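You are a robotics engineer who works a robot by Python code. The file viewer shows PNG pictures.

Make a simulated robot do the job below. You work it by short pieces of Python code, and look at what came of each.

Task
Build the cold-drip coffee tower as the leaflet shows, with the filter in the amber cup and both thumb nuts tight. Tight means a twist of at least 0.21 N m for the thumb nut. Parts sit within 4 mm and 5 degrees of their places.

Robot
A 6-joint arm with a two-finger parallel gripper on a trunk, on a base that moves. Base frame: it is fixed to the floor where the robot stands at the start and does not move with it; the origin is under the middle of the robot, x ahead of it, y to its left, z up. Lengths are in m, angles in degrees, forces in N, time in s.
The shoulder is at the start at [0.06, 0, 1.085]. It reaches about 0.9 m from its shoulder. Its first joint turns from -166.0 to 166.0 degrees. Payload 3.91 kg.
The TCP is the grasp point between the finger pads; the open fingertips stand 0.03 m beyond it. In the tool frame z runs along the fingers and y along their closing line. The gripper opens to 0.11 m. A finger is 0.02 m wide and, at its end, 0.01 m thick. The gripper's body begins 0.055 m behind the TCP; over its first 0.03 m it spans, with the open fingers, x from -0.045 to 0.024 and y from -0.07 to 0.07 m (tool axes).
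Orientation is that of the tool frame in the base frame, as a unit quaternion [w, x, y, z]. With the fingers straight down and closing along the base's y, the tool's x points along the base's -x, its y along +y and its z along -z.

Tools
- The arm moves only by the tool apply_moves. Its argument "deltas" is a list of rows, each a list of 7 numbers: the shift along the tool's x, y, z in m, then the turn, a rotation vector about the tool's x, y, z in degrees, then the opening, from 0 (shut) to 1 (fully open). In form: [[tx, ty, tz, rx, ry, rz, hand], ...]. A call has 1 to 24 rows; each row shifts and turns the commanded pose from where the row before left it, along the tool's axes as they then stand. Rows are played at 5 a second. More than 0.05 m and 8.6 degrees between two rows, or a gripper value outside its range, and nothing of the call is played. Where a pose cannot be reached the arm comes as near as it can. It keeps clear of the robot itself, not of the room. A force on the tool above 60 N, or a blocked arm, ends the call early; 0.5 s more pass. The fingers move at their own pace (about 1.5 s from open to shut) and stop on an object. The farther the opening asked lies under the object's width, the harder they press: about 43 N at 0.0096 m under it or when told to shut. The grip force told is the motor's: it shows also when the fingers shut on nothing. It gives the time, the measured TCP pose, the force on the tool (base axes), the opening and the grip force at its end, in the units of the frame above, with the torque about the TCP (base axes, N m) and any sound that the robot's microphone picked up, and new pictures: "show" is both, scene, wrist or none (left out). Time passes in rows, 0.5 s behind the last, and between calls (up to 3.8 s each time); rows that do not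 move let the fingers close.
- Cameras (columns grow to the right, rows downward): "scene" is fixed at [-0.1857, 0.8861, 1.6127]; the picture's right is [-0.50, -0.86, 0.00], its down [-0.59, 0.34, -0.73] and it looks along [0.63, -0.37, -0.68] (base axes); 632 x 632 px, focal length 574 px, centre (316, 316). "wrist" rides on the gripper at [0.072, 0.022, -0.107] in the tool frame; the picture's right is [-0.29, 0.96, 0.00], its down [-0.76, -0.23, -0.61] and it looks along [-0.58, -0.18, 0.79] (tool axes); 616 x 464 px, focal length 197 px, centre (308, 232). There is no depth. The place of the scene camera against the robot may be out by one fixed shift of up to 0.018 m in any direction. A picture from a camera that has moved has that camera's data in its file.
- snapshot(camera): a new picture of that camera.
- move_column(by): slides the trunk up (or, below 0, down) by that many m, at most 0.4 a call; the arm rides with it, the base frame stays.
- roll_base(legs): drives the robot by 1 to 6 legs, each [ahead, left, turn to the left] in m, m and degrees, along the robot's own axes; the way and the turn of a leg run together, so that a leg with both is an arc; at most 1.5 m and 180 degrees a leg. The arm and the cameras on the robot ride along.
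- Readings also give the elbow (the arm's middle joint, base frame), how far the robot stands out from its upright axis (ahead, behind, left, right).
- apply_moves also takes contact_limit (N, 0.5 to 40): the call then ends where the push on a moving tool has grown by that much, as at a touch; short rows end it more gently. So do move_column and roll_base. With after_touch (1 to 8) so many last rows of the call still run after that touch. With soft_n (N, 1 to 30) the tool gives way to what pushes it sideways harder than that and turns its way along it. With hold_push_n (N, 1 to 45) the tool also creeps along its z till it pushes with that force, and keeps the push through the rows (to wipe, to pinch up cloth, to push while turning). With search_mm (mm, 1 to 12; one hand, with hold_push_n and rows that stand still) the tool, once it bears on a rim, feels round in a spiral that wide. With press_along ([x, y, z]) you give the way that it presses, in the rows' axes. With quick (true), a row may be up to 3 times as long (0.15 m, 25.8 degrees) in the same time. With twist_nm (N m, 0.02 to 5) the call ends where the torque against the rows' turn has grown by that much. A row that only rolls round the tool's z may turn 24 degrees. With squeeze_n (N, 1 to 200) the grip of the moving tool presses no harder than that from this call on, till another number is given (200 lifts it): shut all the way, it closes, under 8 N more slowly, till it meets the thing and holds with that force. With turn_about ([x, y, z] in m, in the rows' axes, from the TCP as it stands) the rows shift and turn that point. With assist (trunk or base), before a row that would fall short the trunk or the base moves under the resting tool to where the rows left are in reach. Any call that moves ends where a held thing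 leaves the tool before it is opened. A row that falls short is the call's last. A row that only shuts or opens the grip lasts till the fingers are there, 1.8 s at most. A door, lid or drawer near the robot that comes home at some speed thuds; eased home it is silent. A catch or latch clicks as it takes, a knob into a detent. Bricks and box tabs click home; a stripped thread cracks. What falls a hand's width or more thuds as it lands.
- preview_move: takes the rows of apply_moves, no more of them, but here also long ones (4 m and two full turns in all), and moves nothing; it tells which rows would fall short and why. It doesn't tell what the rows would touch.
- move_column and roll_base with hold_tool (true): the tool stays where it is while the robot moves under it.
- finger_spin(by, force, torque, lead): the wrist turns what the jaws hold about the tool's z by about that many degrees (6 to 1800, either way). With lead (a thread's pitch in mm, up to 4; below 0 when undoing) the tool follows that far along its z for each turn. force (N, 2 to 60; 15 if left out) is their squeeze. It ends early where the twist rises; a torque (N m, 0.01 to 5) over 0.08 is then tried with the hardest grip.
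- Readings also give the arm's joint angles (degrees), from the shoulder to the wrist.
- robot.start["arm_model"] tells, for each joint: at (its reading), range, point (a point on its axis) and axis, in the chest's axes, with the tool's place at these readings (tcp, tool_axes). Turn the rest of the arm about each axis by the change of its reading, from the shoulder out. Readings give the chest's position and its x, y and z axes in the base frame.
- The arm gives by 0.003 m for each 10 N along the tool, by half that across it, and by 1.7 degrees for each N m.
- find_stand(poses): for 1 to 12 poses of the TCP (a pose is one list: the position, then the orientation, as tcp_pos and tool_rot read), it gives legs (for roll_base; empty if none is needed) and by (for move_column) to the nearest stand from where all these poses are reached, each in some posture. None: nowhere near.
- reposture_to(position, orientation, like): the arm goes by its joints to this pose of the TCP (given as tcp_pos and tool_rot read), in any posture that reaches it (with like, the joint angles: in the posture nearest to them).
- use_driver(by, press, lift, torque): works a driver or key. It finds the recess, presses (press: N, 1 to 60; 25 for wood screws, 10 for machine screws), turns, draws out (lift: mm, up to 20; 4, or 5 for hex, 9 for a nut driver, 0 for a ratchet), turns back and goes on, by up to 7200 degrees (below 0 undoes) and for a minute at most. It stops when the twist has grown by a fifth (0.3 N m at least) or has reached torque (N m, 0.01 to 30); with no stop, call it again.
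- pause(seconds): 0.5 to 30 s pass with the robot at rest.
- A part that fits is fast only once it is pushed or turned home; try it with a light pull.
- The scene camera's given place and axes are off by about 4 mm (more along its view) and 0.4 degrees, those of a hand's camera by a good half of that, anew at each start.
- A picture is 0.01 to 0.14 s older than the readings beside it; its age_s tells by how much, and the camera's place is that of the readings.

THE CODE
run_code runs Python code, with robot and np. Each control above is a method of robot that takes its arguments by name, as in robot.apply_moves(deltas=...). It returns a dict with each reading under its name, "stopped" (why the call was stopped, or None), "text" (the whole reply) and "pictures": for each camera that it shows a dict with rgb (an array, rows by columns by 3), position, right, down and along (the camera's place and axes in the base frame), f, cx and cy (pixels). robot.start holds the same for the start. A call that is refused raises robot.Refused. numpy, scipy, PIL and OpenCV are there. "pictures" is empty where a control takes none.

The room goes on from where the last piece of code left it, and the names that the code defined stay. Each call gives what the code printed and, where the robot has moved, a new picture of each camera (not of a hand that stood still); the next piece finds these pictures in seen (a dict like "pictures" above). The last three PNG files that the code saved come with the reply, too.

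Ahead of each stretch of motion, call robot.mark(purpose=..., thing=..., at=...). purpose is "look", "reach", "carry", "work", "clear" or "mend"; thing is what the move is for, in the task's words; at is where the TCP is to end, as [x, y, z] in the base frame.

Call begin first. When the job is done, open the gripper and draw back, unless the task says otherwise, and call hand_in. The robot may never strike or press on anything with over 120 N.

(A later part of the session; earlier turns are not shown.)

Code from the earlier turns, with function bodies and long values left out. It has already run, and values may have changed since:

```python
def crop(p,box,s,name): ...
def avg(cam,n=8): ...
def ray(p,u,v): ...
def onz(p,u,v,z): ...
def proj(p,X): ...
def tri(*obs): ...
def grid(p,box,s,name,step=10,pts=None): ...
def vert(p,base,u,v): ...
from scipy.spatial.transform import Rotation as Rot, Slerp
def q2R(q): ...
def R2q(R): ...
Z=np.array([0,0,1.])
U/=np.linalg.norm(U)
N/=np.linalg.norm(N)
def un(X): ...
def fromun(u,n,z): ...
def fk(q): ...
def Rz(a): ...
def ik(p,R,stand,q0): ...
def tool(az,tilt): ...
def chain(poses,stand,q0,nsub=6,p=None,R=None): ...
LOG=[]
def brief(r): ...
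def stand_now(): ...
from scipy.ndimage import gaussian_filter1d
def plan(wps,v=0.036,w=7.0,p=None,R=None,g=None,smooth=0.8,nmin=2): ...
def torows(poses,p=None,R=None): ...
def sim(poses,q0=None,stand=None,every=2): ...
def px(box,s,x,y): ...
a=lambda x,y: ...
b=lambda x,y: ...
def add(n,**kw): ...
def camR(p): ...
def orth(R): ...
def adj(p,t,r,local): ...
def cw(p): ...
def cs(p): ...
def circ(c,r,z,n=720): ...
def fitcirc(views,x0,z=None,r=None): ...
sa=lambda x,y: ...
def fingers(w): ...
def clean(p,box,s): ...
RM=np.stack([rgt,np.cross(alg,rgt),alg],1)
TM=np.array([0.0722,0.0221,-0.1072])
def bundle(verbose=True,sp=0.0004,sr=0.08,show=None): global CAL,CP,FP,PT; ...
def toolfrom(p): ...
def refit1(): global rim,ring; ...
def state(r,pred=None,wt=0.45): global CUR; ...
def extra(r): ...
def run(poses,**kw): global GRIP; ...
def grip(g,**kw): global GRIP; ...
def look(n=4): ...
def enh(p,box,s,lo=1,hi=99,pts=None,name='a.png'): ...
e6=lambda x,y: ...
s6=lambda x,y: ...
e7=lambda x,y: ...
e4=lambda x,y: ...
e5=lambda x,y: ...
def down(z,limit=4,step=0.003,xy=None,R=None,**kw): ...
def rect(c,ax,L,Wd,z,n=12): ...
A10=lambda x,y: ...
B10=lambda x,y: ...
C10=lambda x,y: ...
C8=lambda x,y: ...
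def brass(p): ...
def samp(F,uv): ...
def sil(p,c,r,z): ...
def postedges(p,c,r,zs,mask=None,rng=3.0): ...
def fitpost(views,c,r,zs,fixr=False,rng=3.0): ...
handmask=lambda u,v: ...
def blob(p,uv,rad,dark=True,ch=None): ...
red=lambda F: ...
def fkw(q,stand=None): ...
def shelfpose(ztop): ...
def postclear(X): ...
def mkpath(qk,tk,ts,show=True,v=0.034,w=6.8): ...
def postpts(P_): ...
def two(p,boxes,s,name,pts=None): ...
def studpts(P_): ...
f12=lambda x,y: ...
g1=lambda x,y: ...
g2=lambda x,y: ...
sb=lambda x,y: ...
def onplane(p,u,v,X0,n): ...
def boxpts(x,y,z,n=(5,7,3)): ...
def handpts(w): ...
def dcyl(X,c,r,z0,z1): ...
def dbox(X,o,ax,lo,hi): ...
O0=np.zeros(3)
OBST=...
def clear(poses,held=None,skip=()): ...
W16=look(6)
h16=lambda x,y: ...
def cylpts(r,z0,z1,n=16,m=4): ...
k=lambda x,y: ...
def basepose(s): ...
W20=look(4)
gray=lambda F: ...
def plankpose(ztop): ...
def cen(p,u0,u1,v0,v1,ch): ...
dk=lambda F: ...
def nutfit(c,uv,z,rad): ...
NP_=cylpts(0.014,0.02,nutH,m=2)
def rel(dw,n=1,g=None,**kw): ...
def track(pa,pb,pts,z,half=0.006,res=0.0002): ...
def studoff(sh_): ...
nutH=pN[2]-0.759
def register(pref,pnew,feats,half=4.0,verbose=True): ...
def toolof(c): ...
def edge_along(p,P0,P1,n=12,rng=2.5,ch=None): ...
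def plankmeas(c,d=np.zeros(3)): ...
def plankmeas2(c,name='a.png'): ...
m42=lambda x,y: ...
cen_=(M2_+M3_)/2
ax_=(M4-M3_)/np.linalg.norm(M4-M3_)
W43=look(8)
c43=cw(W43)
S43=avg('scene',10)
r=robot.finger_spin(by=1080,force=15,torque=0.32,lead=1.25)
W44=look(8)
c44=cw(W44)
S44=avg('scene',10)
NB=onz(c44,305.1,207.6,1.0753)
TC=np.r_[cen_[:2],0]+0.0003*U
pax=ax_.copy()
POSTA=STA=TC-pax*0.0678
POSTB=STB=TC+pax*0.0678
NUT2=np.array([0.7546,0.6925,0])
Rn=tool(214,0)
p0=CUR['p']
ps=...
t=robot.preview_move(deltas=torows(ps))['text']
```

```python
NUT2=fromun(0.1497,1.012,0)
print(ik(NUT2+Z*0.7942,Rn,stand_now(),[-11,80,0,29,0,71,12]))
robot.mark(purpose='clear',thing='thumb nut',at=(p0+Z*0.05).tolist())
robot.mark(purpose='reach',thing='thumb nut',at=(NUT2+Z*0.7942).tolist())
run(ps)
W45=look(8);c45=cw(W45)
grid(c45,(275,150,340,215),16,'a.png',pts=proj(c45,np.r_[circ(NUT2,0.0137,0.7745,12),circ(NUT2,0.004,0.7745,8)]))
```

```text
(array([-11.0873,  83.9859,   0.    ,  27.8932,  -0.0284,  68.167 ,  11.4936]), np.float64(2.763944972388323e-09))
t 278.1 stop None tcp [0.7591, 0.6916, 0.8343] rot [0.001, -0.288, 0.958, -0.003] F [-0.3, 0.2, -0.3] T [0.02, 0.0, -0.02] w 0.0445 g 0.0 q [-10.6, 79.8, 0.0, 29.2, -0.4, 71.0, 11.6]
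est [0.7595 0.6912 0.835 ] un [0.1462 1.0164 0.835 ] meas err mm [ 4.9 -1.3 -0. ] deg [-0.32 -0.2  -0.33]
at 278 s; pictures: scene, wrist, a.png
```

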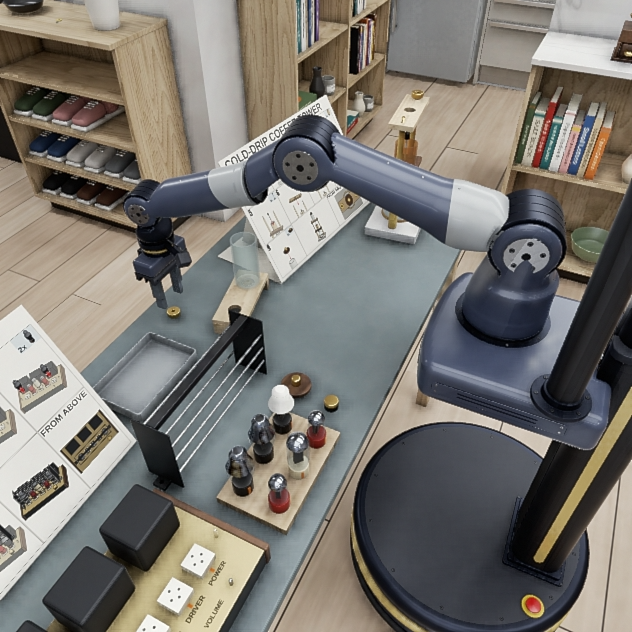

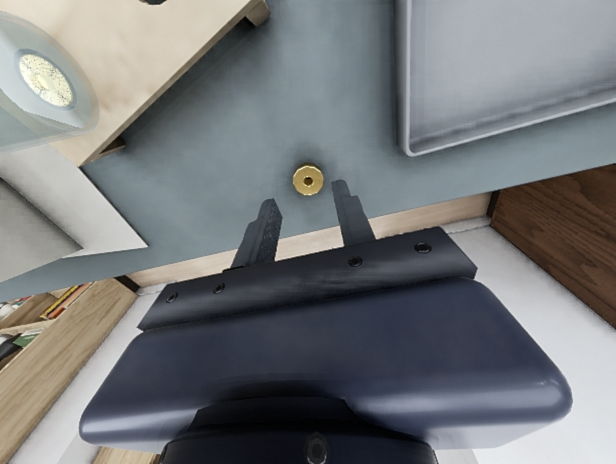

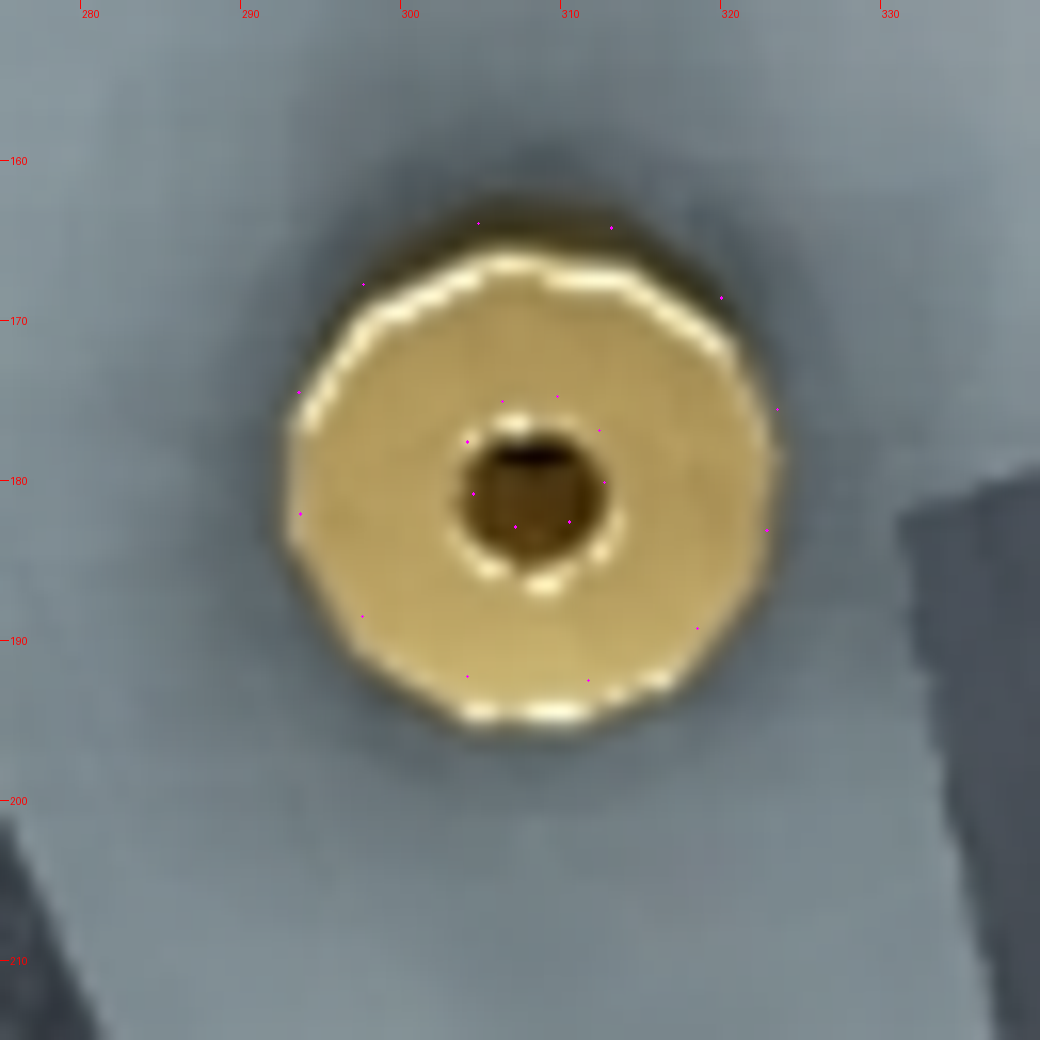

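```python
x,c0=nutfit(c45,(308.3,181.1),0.7745,15)
azn=214+((np.degrees(x[3])-214+15)%30-15);print(azn)
def halfway(Rt_,f=0.5):
    """target orientation that takes out only part of the measured tilt (the rest is play in the wrist)"""
    z_=CUR['R'][:,2];w=np.cross(-Z,z_);return Rot.from_rotvec(w*(1-f)).as_matrix()@Rt_
Rn=halfway(tool(azn,0));GN=np.r_[(x[:2]+c0[:2])/2,0.7942]
run(plan([(GN+Z*0.014,Rn,0.042),(GN,Rn,0.04)],v=0.014,w=5))
W46=look(8);c46=cw(W46)
u0=proj(c46,np.r_[GN[:2],0.7745])
x2,_=nutfit(c46,u0,0.7744,15);nT=CUR['R'].T@(np.r_[x2[:2],0.7744]-CUR['p']);print(nT*1000)
grid(c46,(270,175,345,245),14,'a.png',pts=proj(c46,np.r_[circ(CUR['p'],0.0137,0.7745,12),circ(CUR['p'],0.004,0.7745,8)]))
```

```text
nut [0.7559 0.692  0.0137] flat az 13.0 mad 0.1 hole [0.7559 0.692  0.7745]
222.98864139817772
t 279.5 stop None tcp [0.7556, 0.6932, 0.7928] rot [-0.001, -0.367, 0.93, 0.0] F [-0.3, 0.7, 0.1] T [0.0, -0.03, -0.02] w 0.0396 g 0.1 q [-10.9, 84.1, 0.0, 27.7, 0.0, 68.2, 2.3]
est [0.7557 0.6928 0.7936] un [0.1497 1.0142 0.7936] meas err mm [-0.4  1.4 -1.1] deg [0.03 0.09 0.09]
nut [0.7559 0.6912 0.0136] flat az 12.2 mad 0.08 hole [0.7559 0.692  0.7744]
[ 0.8635 -1.2351 19.172 ]
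at 280 s; pictures: scene, wrist, a.png
```

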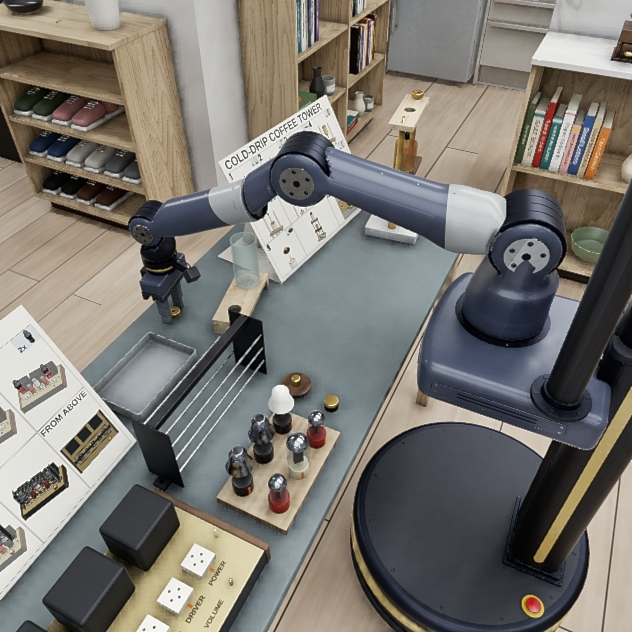

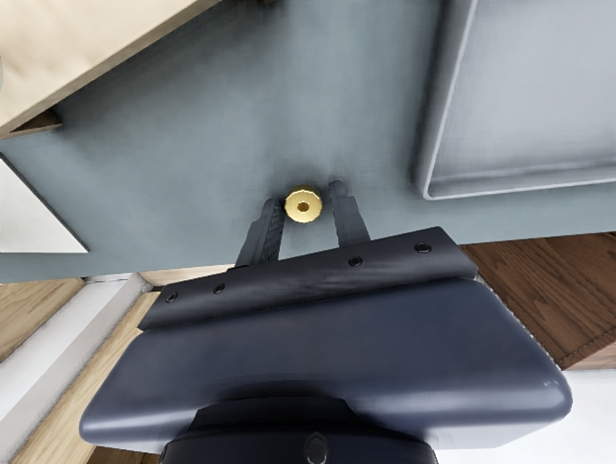

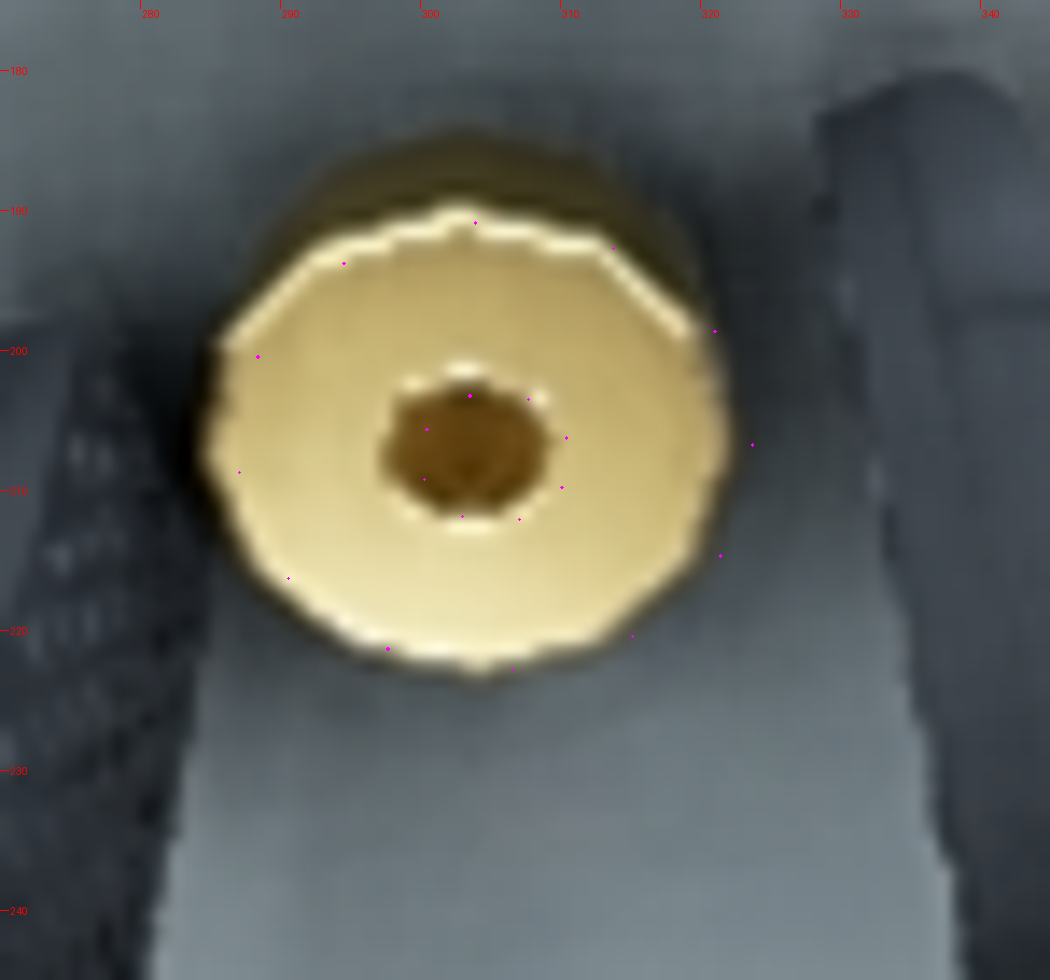

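```python
import inspect
pred=(CUR['p']+CUR['R']@np.array([0.0005,-0.001,0]),CUR['R'])
robot.mark(purpose='reach',thing='second thumb nut',at=[float(x) for x in pred[0]])
r=robot.apply_moves(deltas=[[0.0005,-0.001,0,0,0,0,0.04/0.11],[0,0,0,0,0,0,0]],squeeze_n=30)
state(r,pred);GRIP=0;brief(r);extra(r);print(CUR['p'],CUR['w'])
nutH2=CUR['p'][2]-0.759;print(nutH2, nutH)
c=look(6);grid(c,(230,130,390,290),5,'a.png')
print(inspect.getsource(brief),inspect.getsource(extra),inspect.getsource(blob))
print(NP_.min(0),NP_.max(0))
```

```text
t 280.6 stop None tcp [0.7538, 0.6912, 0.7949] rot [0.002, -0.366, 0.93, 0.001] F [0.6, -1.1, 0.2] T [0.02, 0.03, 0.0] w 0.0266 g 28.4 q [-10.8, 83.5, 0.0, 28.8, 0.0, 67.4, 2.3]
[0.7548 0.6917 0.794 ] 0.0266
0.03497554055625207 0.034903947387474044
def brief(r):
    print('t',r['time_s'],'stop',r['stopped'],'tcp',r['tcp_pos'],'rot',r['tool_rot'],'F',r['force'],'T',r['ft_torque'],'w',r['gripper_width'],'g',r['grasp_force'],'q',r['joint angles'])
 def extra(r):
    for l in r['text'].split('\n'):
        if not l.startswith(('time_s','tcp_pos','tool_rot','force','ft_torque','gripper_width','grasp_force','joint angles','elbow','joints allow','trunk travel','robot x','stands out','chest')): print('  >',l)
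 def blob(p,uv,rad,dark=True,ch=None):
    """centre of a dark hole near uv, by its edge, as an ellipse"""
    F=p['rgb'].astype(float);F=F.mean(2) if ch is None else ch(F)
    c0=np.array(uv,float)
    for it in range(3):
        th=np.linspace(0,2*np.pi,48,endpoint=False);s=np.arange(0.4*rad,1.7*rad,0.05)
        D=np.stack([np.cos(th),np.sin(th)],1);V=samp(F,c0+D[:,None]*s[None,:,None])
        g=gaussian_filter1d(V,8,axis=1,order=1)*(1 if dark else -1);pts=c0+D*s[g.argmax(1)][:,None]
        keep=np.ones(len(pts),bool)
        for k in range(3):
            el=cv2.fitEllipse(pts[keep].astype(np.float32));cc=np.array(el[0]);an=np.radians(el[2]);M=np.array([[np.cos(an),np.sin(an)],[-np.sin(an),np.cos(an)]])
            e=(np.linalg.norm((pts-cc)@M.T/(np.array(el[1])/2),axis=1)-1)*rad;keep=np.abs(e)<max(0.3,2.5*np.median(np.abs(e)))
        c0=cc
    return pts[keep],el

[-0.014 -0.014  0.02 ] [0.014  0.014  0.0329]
at 281 s; pictures: scene, wrist, a.png
```

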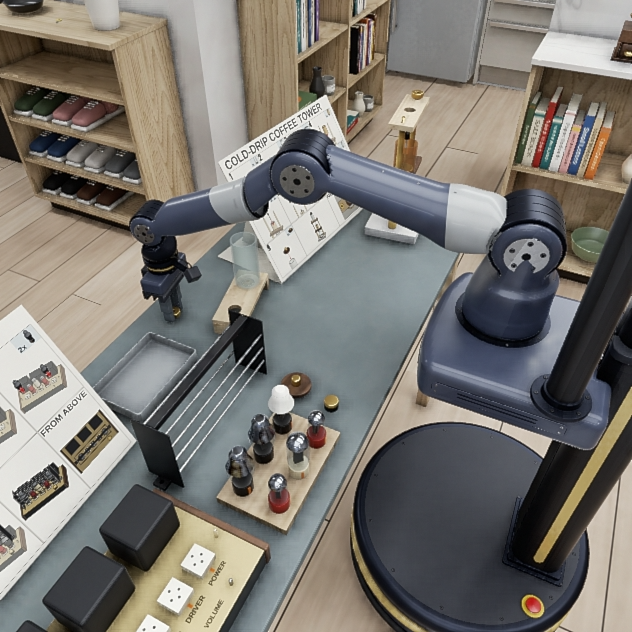

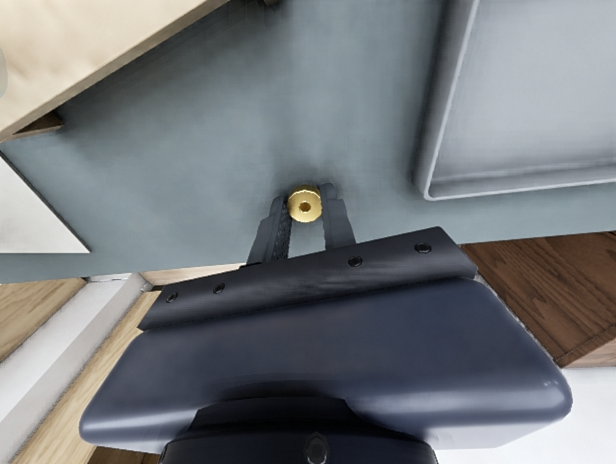

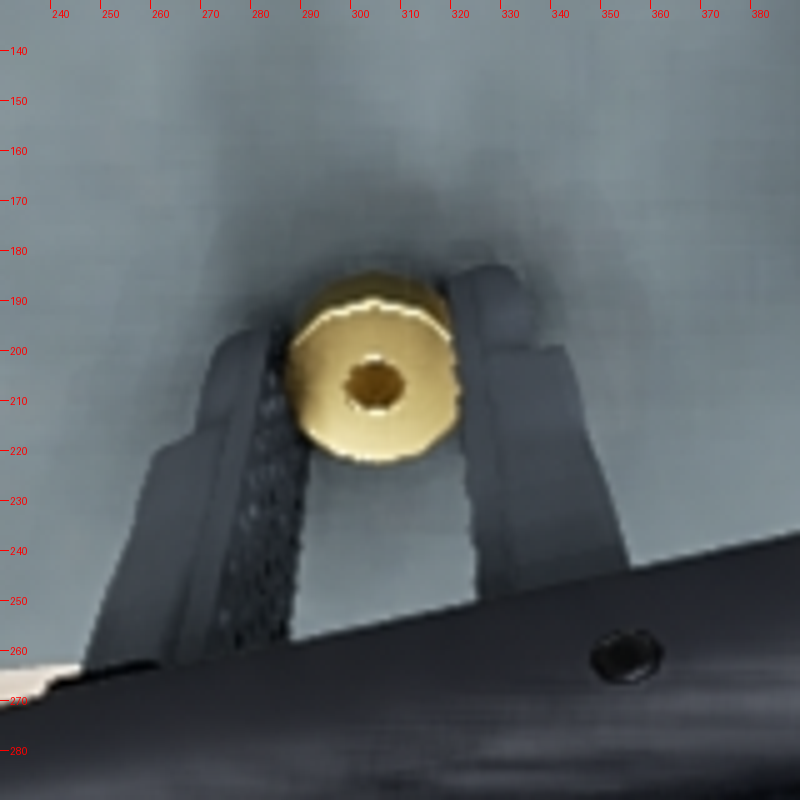

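```python
pts,el=blob(c,(305,207),5.5);print(el)
HOLE2=np.array(el[0])
X=onz(c,*HOLE2,0.759+0.016);print('hole in tool',CUR['R'].T@(X-CUR['p'])*1000)
print(STA,un(np.r_[STA[:2],1.07]),STB)
p0=CUR['p'].copy();R0=CUR['R']
hov=np.r_[STA[:2],1.1085+0.042]
Rt=tool(214.1,0)
wps=[(p0+[0,0,0.06],R0,0),(fromun(0.125,0.985,0.98),tool(221,0),0),(fromun(-0.05,0.85,1.10),tool(218,0),0),(fromun(-0.27,0.715,1.165),Rt,0),(hov,Rt,0)]
poses=plan(wps,v=0.04);print(len(poses))
clear(poses,held=(NP_,0.027))
try: sim(poses)
except Exception as e: print(e)
print(robot.preview_move(deltas=torows(poses)[:24])['text'])
```

```text
((304.91851806640625, 207.08065795898438), (9.639710426330566, 11.83784008026123), 94.20264434814453)
hole in tool [ 2.4729 -1.5857 18.973 ]
[0.758  0.1129 0.    ] [-0.3317  0.6909  1.07  ] [0.8442 0.0082 0.    ]
22
{'postA': (0.046, 21), 'leaflet': (0.076, 8), 'glass': (0.07, 6), 'cage': (0.055, 0), 'table': (0.012, 0), 'plank': (0.059, 21), 'rack': (0.053, 1), 'tray': (0.054, 0)}
0 [0.149 1.013 0.806] [-11.  82.   0.  29.  -0.  69.   2.] step 1 
2 [0.145 1.008 0.871] [-11.  75.   0.  33.  -0.  72.   2.] step 4 
4 [0.131 0.992 0.945] [-10.  65.   0.  40.  -0.  75.   3.] step 5 
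6 [0.095 0.962 0.999] [-7. 55.  0. 49. -0. 76.  1.] step 6 
8 [0.042 0.921 1.037] [-2. 46.  0. 60. -0. 75. -3.] step 5 
10 [-0.012  0.879  1.074] [ 4. 37.  0. 67. -0. 75. -8.] step 4 
12 [-0.07   0.838  1.105] [ 11.  31.   0.  72.  -0.  77. -14.] step 4 
14 [-0.133  0.799  1.125] [ 20.  26.   0.  75.  -0.  79. -22.] step 5 
16 [-0.198  0.759  1.144] [ 29.  24.   0.  74.  -0.  81. -30.] step 5 
18 [-0.262  0.721  1.159] [ 39.  24.   0.  71.  -0.  84. -39.] step 5 
20 [-0.32   0.695  1.153] [ 46.  28.   0.  68.  -0.  84. -46.] step 3 
21 [-0.332  0.691  1.15 ] [ 48.  29.   0.  67.  -0.  84. -47.] step 1 
every row is in reach
at 281 s; pictures: scene, wrist
```

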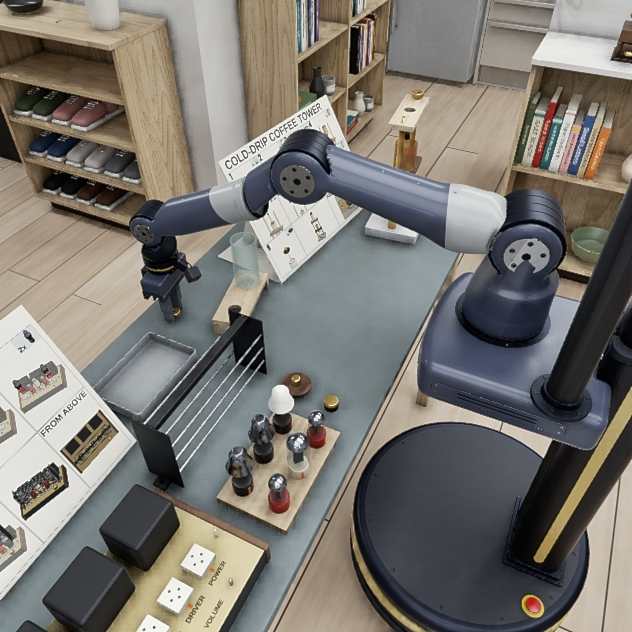

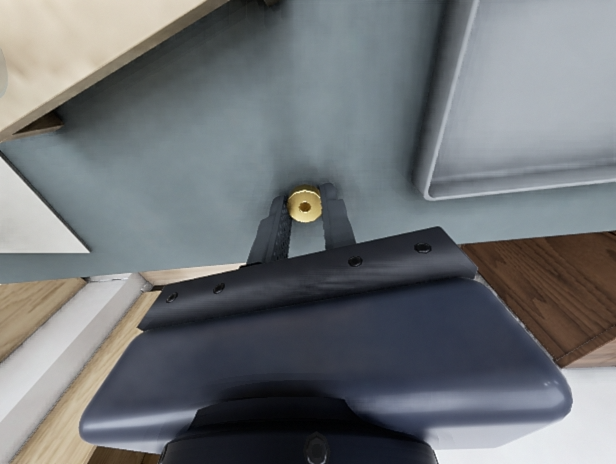

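```python
robot.mark(purpose='carry',thing='second thumb nut',at=[float(x) for x in np.r_[STA[:2],1.0997]])
r=run(poses)
c=look(8);s=avg('scene',8)
pp=np.array([proj(cw(c) if False else c,np.r_[STA[:2],1.0725])])
print(pp)
grid(c,(250,130,370,250),7,'a.png',pts=pp)
grid(s,(385,60,445,130),12,'b.png')
```

```text
t 286.2 stop None tcp [0.7592, 0.114, 1.1514] rot [0.0, -0.295, 0.956, 0.001] F [-0.7, 0.2, -1.0] T [0.0, 0.02, -0.04] w 0.0266 g 28.0 q [47.7, 29.0, 0.0, 66.4, 0.1, 84.7, -47.5]
est [0.7593 0.1136 1.1506] un [-0.3318  0.6923  1.1506] meas err mm [2.3 1.3 0.2] deg [0.05 0.05 0.14]
[[307.6036 176.7126]]
at 286 s; pictures: scene, wrist, a.png, b.png
```

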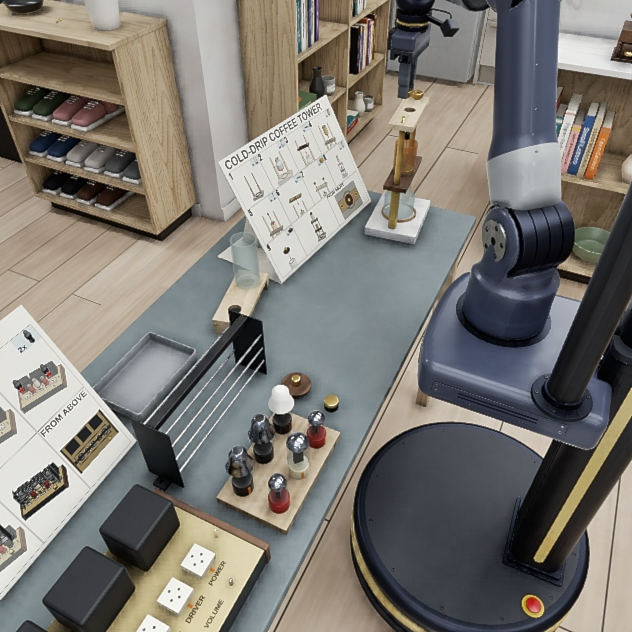

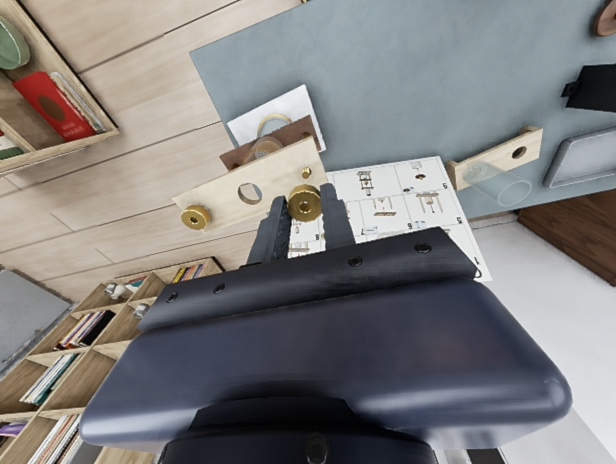

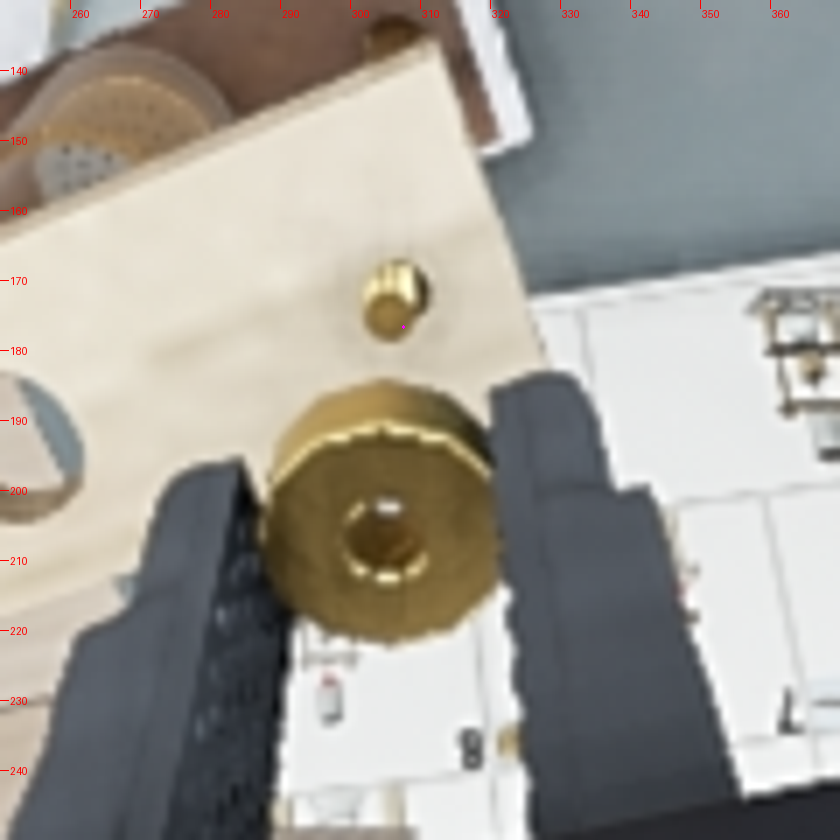

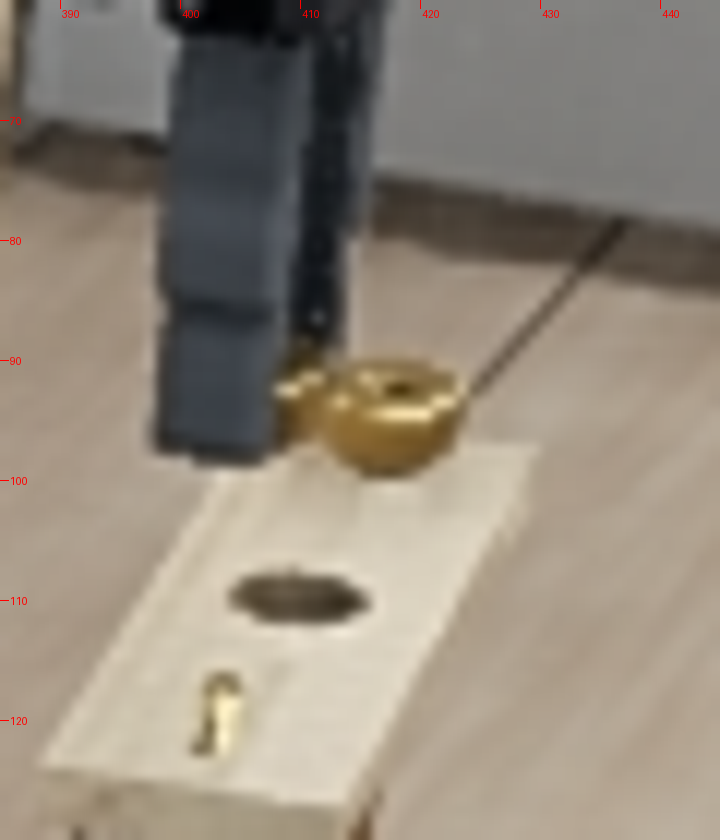

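```python
c=look(16)
grid(c,(294,160,318,184),32,'a.png',step=2)
F=c['rgb'].astype(float)
print(np.round(F[165:181,299:313].mean(2)).astype(int))
pts,el=blob(c,(305,207),5.5);print(el)
def relnut(c,studuv,zs,holeuv,dz=0.019):
    Xn=onz(c,*holeuv,CUR['p'][2]-dz);Xs=onz(c,*studuv,zs)
    d=Xs-Xn;print('nut',un(Xn),'stud',un(Xs),'d(u,n) mm',((un(Xs)-un(Xn))[:2]*1000).round(2));return d
for zs in (1.071,1.072,1.073): relnut(c,(305.4,175.3),zs,HOLE2)
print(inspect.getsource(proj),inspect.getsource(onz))
print(TM,Rot.from_matrix(RM).as_rotvec(degrees=True))
```

```text
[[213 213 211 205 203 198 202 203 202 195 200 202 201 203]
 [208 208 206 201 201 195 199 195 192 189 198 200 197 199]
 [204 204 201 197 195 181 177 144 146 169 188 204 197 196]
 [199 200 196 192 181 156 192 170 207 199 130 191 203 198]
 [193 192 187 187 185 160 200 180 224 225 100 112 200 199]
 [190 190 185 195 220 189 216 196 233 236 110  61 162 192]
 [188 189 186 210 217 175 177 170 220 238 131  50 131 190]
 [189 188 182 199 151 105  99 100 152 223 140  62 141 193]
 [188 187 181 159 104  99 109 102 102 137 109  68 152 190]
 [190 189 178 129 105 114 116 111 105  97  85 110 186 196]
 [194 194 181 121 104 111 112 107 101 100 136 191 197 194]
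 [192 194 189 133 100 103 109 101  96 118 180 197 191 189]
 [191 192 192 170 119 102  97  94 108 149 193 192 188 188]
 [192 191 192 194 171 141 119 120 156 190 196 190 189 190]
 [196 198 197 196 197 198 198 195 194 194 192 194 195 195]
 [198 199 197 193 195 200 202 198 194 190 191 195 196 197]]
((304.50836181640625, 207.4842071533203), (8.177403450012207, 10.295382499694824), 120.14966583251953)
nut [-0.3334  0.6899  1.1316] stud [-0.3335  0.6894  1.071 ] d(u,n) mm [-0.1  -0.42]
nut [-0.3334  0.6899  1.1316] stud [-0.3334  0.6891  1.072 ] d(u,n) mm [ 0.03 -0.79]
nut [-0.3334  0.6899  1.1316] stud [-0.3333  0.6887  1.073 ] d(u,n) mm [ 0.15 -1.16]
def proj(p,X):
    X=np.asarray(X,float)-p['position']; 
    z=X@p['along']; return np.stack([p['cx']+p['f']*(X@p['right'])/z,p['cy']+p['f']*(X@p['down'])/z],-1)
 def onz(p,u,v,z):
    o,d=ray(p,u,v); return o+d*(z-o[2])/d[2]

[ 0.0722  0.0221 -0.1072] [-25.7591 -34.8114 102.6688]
at 286 s; pictures: a.png
```

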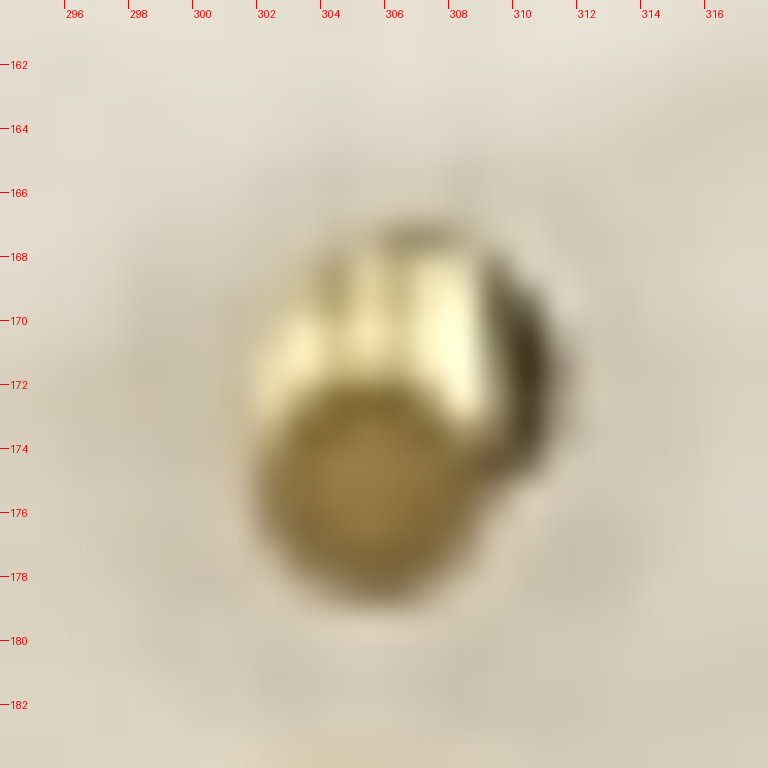

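```python
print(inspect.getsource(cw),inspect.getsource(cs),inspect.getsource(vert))
C=cw(c)
X=onz(C,*HOLE2,CUR['p'][2]-0.019);print('hole in tool',CUR['R'].T@(X-CUR['p'])*1000)
for zs in (1.071,1.072,1.073,1.074): relnut(C,(305.5,175.3),zs,HOLE2)
S=cs(avg('scene',16))
for zs in (1.072,1.073):
    Xs=onz(C,305.5,175.3,zs);print(proj(S,Xs),proj(S,Xs-[0,0,zs-1.0595]))
print(proj(S,CUR['p']+[0,0,-0.03]))
grid(S,(394,85,418,126),22,'b.png',step=2,pts=[proj(S,Xs),proj(S,Xs-[0,0,zs-1.0595])]+[proj(S,CUR['p']+CUR['R']@np.array([a,b,0.03])) for a in (-0.01,0.01) for b in (-0.0235,0.0235,-0.0135,0.0135)])
```

```text
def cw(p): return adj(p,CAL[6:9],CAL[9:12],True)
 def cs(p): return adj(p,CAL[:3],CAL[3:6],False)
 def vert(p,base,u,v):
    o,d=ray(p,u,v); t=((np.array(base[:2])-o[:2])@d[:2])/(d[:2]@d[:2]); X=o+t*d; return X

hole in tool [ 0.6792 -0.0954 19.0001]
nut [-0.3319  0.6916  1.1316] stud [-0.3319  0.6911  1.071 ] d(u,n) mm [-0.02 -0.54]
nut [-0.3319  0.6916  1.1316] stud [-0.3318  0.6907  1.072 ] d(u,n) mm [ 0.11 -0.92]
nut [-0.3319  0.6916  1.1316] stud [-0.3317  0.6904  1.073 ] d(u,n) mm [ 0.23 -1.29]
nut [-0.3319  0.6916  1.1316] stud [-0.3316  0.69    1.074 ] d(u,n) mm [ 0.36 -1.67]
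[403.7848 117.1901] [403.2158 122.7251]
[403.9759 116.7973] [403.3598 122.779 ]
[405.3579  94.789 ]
at 286 s; pictures: b.png
```

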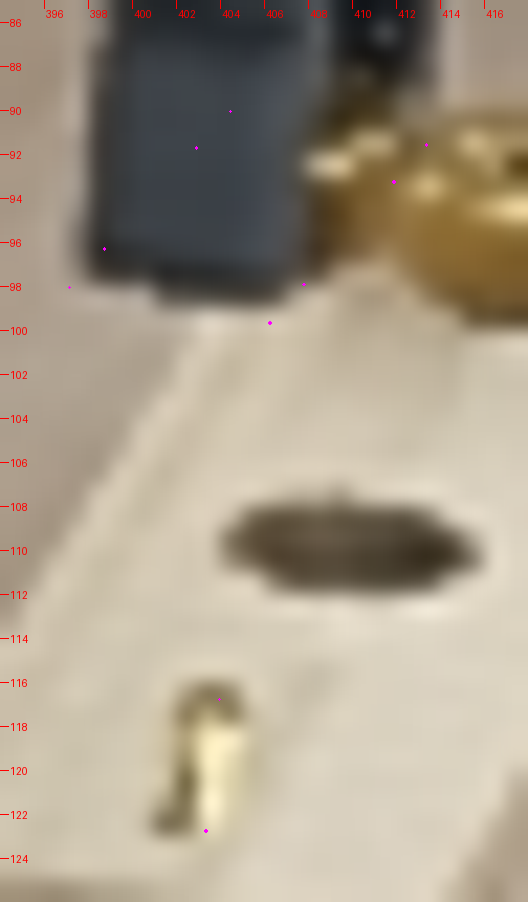

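```python
pics={k:v for k,v in globals().items() if isinstance(v,dict) and 'rgb' in v}
for k,v in pics.items():
    if v['rgb'].shape[0]==632: print(k,'scene')
    else:
        try: pt,Rr=toolfrom(v);print(k,'wrist',un(pt).round(4),np.degrees(np.arctan2(Rr[1,0],Rr[0,0])).round(0))
        except Exception as e: print(k,e)
print(list(CP.keys()))
grid(C,(170,170,280,245),8,'a.png',pts=np.r_[proj(C,circ(np.r_[STB[:2],1.0755],0.0135)),proj(C,circ(np.array([0.8014,0.0605,1.0595]),0.0133))])
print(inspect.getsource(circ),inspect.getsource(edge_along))
for l in LOG[-22:]: print(l['time_s'],un(np.array(l['tcp_pos'])),l['gripper_width'],l['force'],l['joint angles'])
```

```text
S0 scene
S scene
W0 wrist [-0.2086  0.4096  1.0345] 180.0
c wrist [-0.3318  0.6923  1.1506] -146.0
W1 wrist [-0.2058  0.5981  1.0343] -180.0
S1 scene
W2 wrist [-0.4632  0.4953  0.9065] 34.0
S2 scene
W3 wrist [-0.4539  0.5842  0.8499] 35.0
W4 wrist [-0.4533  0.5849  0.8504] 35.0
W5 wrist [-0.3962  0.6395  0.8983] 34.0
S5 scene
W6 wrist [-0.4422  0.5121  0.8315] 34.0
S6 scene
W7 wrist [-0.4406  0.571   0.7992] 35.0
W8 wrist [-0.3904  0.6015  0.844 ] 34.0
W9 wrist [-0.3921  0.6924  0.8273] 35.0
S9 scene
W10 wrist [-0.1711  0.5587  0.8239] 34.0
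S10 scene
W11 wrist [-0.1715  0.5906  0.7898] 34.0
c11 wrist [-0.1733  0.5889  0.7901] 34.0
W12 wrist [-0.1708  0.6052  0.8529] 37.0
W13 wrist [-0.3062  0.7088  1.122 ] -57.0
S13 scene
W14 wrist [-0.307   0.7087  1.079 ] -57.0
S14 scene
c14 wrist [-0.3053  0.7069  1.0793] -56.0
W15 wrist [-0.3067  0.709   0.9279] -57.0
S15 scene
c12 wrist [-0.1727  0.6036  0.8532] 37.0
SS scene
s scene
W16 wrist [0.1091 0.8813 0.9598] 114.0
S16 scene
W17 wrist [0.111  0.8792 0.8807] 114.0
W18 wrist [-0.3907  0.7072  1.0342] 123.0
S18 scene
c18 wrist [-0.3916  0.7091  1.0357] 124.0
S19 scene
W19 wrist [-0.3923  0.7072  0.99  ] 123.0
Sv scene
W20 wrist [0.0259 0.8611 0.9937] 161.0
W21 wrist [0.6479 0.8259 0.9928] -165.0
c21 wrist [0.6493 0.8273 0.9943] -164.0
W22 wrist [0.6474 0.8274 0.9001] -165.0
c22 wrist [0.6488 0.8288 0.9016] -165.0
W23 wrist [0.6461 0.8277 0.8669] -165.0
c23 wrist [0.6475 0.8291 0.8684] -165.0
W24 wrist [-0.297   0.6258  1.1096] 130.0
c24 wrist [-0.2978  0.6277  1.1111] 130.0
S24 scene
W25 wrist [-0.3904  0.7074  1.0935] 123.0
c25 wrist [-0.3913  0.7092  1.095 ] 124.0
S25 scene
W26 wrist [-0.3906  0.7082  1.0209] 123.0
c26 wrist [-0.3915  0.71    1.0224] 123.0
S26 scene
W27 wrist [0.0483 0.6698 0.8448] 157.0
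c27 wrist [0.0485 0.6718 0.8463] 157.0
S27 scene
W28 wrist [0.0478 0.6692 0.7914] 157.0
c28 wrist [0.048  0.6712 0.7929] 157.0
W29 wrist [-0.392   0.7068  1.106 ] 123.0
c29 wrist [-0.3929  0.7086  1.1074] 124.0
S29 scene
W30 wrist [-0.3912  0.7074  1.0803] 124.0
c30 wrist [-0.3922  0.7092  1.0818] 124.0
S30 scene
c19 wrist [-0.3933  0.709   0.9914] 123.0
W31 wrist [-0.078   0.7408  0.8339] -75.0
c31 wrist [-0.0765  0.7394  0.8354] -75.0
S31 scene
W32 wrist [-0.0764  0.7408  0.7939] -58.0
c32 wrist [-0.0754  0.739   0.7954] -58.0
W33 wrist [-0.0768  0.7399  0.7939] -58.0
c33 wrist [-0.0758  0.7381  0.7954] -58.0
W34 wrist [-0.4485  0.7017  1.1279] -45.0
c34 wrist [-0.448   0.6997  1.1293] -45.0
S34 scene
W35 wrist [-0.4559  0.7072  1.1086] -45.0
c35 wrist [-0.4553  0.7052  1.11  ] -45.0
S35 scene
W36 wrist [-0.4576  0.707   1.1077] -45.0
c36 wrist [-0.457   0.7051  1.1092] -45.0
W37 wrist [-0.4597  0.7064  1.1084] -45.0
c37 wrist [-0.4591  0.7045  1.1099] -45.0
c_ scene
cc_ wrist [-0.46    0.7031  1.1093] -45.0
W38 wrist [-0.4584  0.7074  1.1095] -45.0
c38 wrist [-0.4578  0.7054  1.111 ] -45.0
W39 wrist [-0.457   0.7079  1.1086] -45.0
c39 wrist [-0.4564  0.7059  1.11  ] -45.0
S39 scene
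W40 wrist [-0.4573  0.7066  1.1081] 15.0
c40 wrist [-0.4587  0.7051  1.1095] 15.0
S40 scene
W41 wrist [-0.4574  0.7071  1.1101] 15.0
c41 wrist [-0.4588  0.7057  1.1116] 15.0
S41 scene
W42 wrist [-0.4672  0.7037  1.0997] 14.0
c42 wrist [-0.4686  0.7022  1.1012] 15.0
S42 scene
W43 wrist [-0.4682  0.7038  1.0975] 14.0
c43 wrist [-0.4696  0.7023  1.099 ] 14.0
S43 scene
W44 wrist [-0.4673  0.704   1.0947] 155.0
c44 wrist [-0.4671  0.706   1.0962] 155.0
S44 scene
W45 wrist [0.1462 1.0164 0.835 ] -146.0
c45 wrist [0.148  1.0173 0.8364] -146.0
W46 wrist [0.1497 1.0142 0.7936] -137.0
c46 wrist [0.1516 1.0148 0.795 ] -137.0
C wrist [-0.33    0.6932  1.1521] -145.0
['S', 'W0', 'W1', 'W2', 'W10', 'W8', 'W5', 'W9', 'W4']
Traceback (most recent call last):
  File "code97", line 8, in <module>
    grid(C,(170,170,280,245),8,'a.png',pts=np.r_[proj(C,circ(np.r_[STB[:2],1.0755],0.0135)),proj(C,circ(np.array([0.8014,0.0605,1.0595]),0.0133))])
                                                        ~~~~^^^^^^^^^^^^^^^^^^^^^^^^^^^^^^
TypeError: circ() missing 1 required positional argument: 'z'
at 286 s; pictures: none, as the robot has not moved
```

```python
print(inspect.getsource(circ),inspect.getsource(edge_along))
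grid(C,(170,170,280,245),8,'a.png',pts=np.r_[proj(C,circ(STB[:2],0.0135,1.075)),proj(C,circ(np.array([0.8014,0.0605]),0.0133,1.0595))]) if list(inspect.signature(circ).parameters)[1]=='r' else grid(C,(170,170,280,245),8,'a.png',pts=np.r_[proj(C,circ(STB[:2],1.075,0.0135)),proj(C,circ(np.array([0.8014,0.0605]),1.0595,0.0133))])
for l in LOG[-22:]: print(l['time_s'],un(np.array(l['tcp_pos'])),l['gripper_width'],l['force'],l['joint angles'])
grid(S,(380,50,430,235),5,'b.png',step=10,pts=[proj(S,np.r_[STA[:2],z]) for z in np.arange(0.8,1.2,0.02)])
```

```text
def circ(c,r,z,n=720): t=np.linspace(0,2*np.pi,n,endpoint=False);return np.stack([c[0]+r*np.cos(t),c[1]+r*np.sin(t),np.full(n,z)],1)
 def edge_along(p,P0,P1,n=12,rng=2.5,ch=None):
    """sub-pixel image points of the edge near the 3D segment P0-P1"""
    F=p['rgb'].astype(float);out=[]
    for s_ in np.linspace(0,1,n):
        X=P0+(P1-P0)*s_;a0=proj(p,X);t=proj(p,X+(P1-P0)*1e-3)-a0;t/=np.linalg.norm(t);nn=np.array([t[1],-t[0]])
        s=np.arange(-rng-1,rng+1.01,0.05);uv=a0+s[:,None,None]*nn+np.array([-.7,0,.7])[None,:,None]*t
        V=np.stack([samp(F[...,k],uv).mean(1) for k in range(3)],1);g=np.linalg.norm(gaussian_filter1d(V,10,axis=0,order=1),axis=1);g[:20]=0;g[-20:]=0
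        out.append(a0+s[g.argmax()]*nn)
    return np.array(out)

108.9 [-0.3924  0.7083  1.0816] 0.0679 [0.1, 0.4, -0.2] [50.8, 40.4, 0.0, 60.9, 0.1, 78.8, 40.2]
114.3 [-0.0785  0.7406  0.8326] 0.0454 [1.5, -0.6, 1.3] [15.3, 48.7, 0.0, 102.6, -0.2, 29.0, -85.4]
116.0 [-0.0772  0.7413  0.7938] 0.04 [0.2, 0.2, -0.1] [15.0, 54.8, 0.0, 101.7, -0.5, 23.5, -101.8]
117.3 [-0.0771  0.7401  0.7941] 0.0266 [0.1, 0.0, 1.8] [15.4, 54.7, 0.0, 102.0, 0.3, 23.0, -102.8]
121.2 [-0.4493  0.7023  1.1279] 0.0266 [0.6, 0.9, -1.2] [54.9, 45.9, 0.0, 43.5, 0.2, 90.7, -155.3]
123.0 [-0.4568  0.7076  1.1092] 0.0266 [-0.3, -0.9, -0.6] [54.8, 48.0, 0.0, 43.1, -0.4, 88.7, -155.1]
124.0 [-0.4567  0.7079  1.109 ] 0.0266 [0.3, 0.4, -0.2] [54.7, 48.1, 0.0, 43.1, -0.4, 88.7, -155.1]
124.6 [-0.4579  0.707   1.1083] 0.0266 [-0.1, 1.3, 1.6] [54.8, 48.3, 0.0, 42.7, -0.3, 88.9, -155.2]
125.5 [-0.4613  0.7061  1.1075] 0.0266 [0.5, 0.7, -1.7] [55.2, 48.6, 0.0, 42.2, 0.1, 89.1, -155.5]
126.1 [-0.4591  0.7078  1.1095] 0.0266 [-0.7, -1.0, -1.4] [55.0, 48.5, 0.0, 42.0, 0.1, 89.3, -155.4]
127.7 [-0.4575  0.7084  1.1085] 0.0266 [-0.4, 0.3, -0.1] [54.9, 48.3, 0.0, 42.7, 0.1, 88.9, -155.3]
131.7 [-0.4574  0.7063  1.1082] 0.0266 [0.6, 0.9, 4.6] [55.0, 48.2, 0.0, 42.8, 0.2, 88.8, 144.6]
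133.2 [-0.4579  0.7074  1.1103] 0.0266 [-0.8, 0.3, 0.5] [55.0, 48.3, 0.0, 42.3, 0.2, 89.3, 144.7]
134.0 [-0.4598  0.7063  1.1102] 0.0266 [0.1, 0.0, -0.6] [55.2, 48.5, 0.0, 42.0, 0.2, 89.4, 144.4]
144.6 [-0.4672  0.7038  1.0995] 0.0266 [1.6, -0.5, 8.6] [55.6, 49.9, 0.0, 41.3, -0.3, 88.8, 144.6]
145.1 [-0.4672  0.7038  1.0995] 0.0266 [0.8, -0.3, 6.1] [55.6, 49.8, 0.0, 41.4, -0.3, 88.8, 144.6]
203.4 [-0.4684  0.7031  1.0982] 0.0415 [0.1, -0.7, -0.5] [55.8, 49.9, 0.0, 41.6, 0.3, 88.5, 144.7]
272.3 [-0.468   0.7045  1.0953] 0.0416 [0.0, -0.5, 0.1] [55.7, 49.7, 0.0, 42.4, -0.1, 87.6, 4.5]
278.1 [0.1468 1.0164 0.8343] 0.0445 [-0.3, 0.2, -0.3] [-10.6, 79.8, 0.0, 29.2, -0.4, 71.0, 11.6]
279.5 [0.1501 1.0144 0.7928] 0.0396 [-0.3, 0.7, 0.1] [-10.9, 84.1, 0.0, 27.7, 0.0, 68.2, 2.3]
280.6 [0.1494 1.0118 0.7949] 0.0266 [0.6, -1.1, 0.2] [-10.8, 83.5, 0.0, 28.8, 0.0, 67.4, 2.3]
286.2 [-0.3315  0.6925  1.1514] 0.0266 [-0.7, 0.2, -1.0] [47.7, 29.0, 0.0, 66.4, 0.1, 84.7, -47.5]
at 286 s; pictures: a.png, b.png
```

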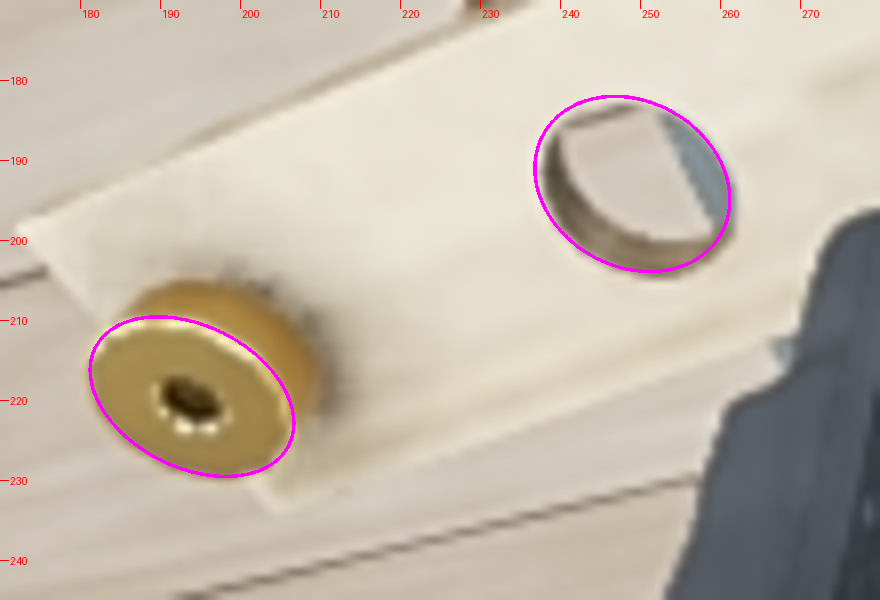

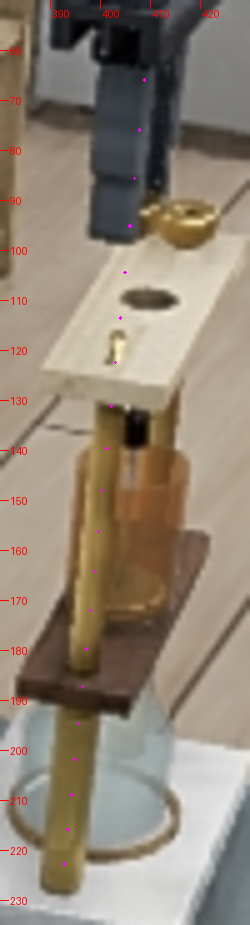

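```python
W47=C;c47=c;S47=S;P47=CUR['p'].copy()
# plank features in this picture, for tracking
def ringfit(Cam,c0,r0,z,n=60,rng=2.0,sel=None):
    F=Cam['rgb'].astype(float);x=np.array([c0[0],c0[1],z,r0])
    for it in range(3):
        th=np.linspace(0,2*np.pi,n,endpoint=False);out=[]
        for t in th:
            if sel is not None and not sel(np.degrees(t)): continue
            d=np.array([np.cos(t),np.sin(t),0]);X=x[:3]+d*x[3];a0=proj(Cam,X);tt=proj(Cam,X+1e-4*np.cross(Z,d))-a0;tt/=np.linalg.norm(tt);nn=np.array([tt[1],-tt[0]])
            s_=np.arange(-rng-1,rng+1.01,0.05);uv=a0+s_[:,None]*nn
            V=np.stack([samp(F[...,k],uv) for k in range(3)],1);g=np.linalg.norm(gaussian_filter1d(V,8,axis=0,order=1),axis=1);g[:20]=0;g[-20:]=0
            out.append(a0+s_[g.argmax()]*nn)
        import io,contextlib
        with contextlib.redirect_stdout(io.StringIO()) as f_: x=fitcirc([(Cam,out)],x,z=z)
    print(f_.getvalue().strip());return x,np.array(out)
h47,hp=ringfit(C,(0.8014,0.0605),0.0133,1.0595)
b47,bp=ringfit(C,STB,0.0135,1.075)
A47=onz(C,305.5,175.3,1.0725);print('stud',un(A47),'plank hole round stud',un(onz(C,306.8,171.6,1.0595)))
tgt=P47+0.0001*np.r_[U[:2],0]-0.0010*np.r_[N[:2],0];tgt[2]=1.113
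poses=plan([(tgt,tool(214.1,0),0)],v=0.012)
r=run(poses)
c=look(12);C=cw(c);S=cs(avg('scene',12))
h48,hp=ringfit(C,h47,0.0133,1.0595)
b48,bp=ringfit(C,b47,0.0135,1.075)
grid(C,(140,160,360,270),4,'a.png',pts=np.r_[hp,bp])
grid(S,(388,85,420,135),18,'b.png',step=2,pts=[proj(S,A47),proj(S,A47-[0,0,0.013])]+[proj(S,CUR['p']+CUR['R']@np.array([a,b,0.03])) for a in (-0.01,0.01) for b in (-0.0235,0.0235,-0.0135,0.0135)])
```

```text
circle [0.8021 0.0616 1.0595 0.0133] un [-0.3989  0.6986  1.0595] rms 0.21
circle [0.8455 0.0076 1.075  0.0129] un [-0.468   0.7042  1.075 ] rms 0.5
stud [-0.3317  0.6905  1.0725] plank hole round stud [-0.3309  0.692   1.0595]
t 287.9 stop None tcp [0.7581, 0.1134, 1.1116] rot [-0.001, -0.295, 0.956, 0.001] F [0.2, -0.1, -0.4] T [0.0, 0.02, 0.01] w 0.0266 g 28.6 q [47.8, 30.3, 0.0, 71.4, 0.1, 78.5, -47.6]
est [0.7583 0.1136 1.1121] un [-0.3313  0.6914  1.1121] meas err mm [-0.3  0.8 -1.6] deg [0.07 0.08 0.16]
circle [0.8034 0.0618 1.0595 0.0136] un [-0.3995  0.6997  1.0595] rms 0.33
circle [0.8472 0.0076 1.075  0.0131] un [-0.4689  0.7056  1.075 ] rms 0.42
at 288 s; pictures: scene, wrist, a.png, b.png
```

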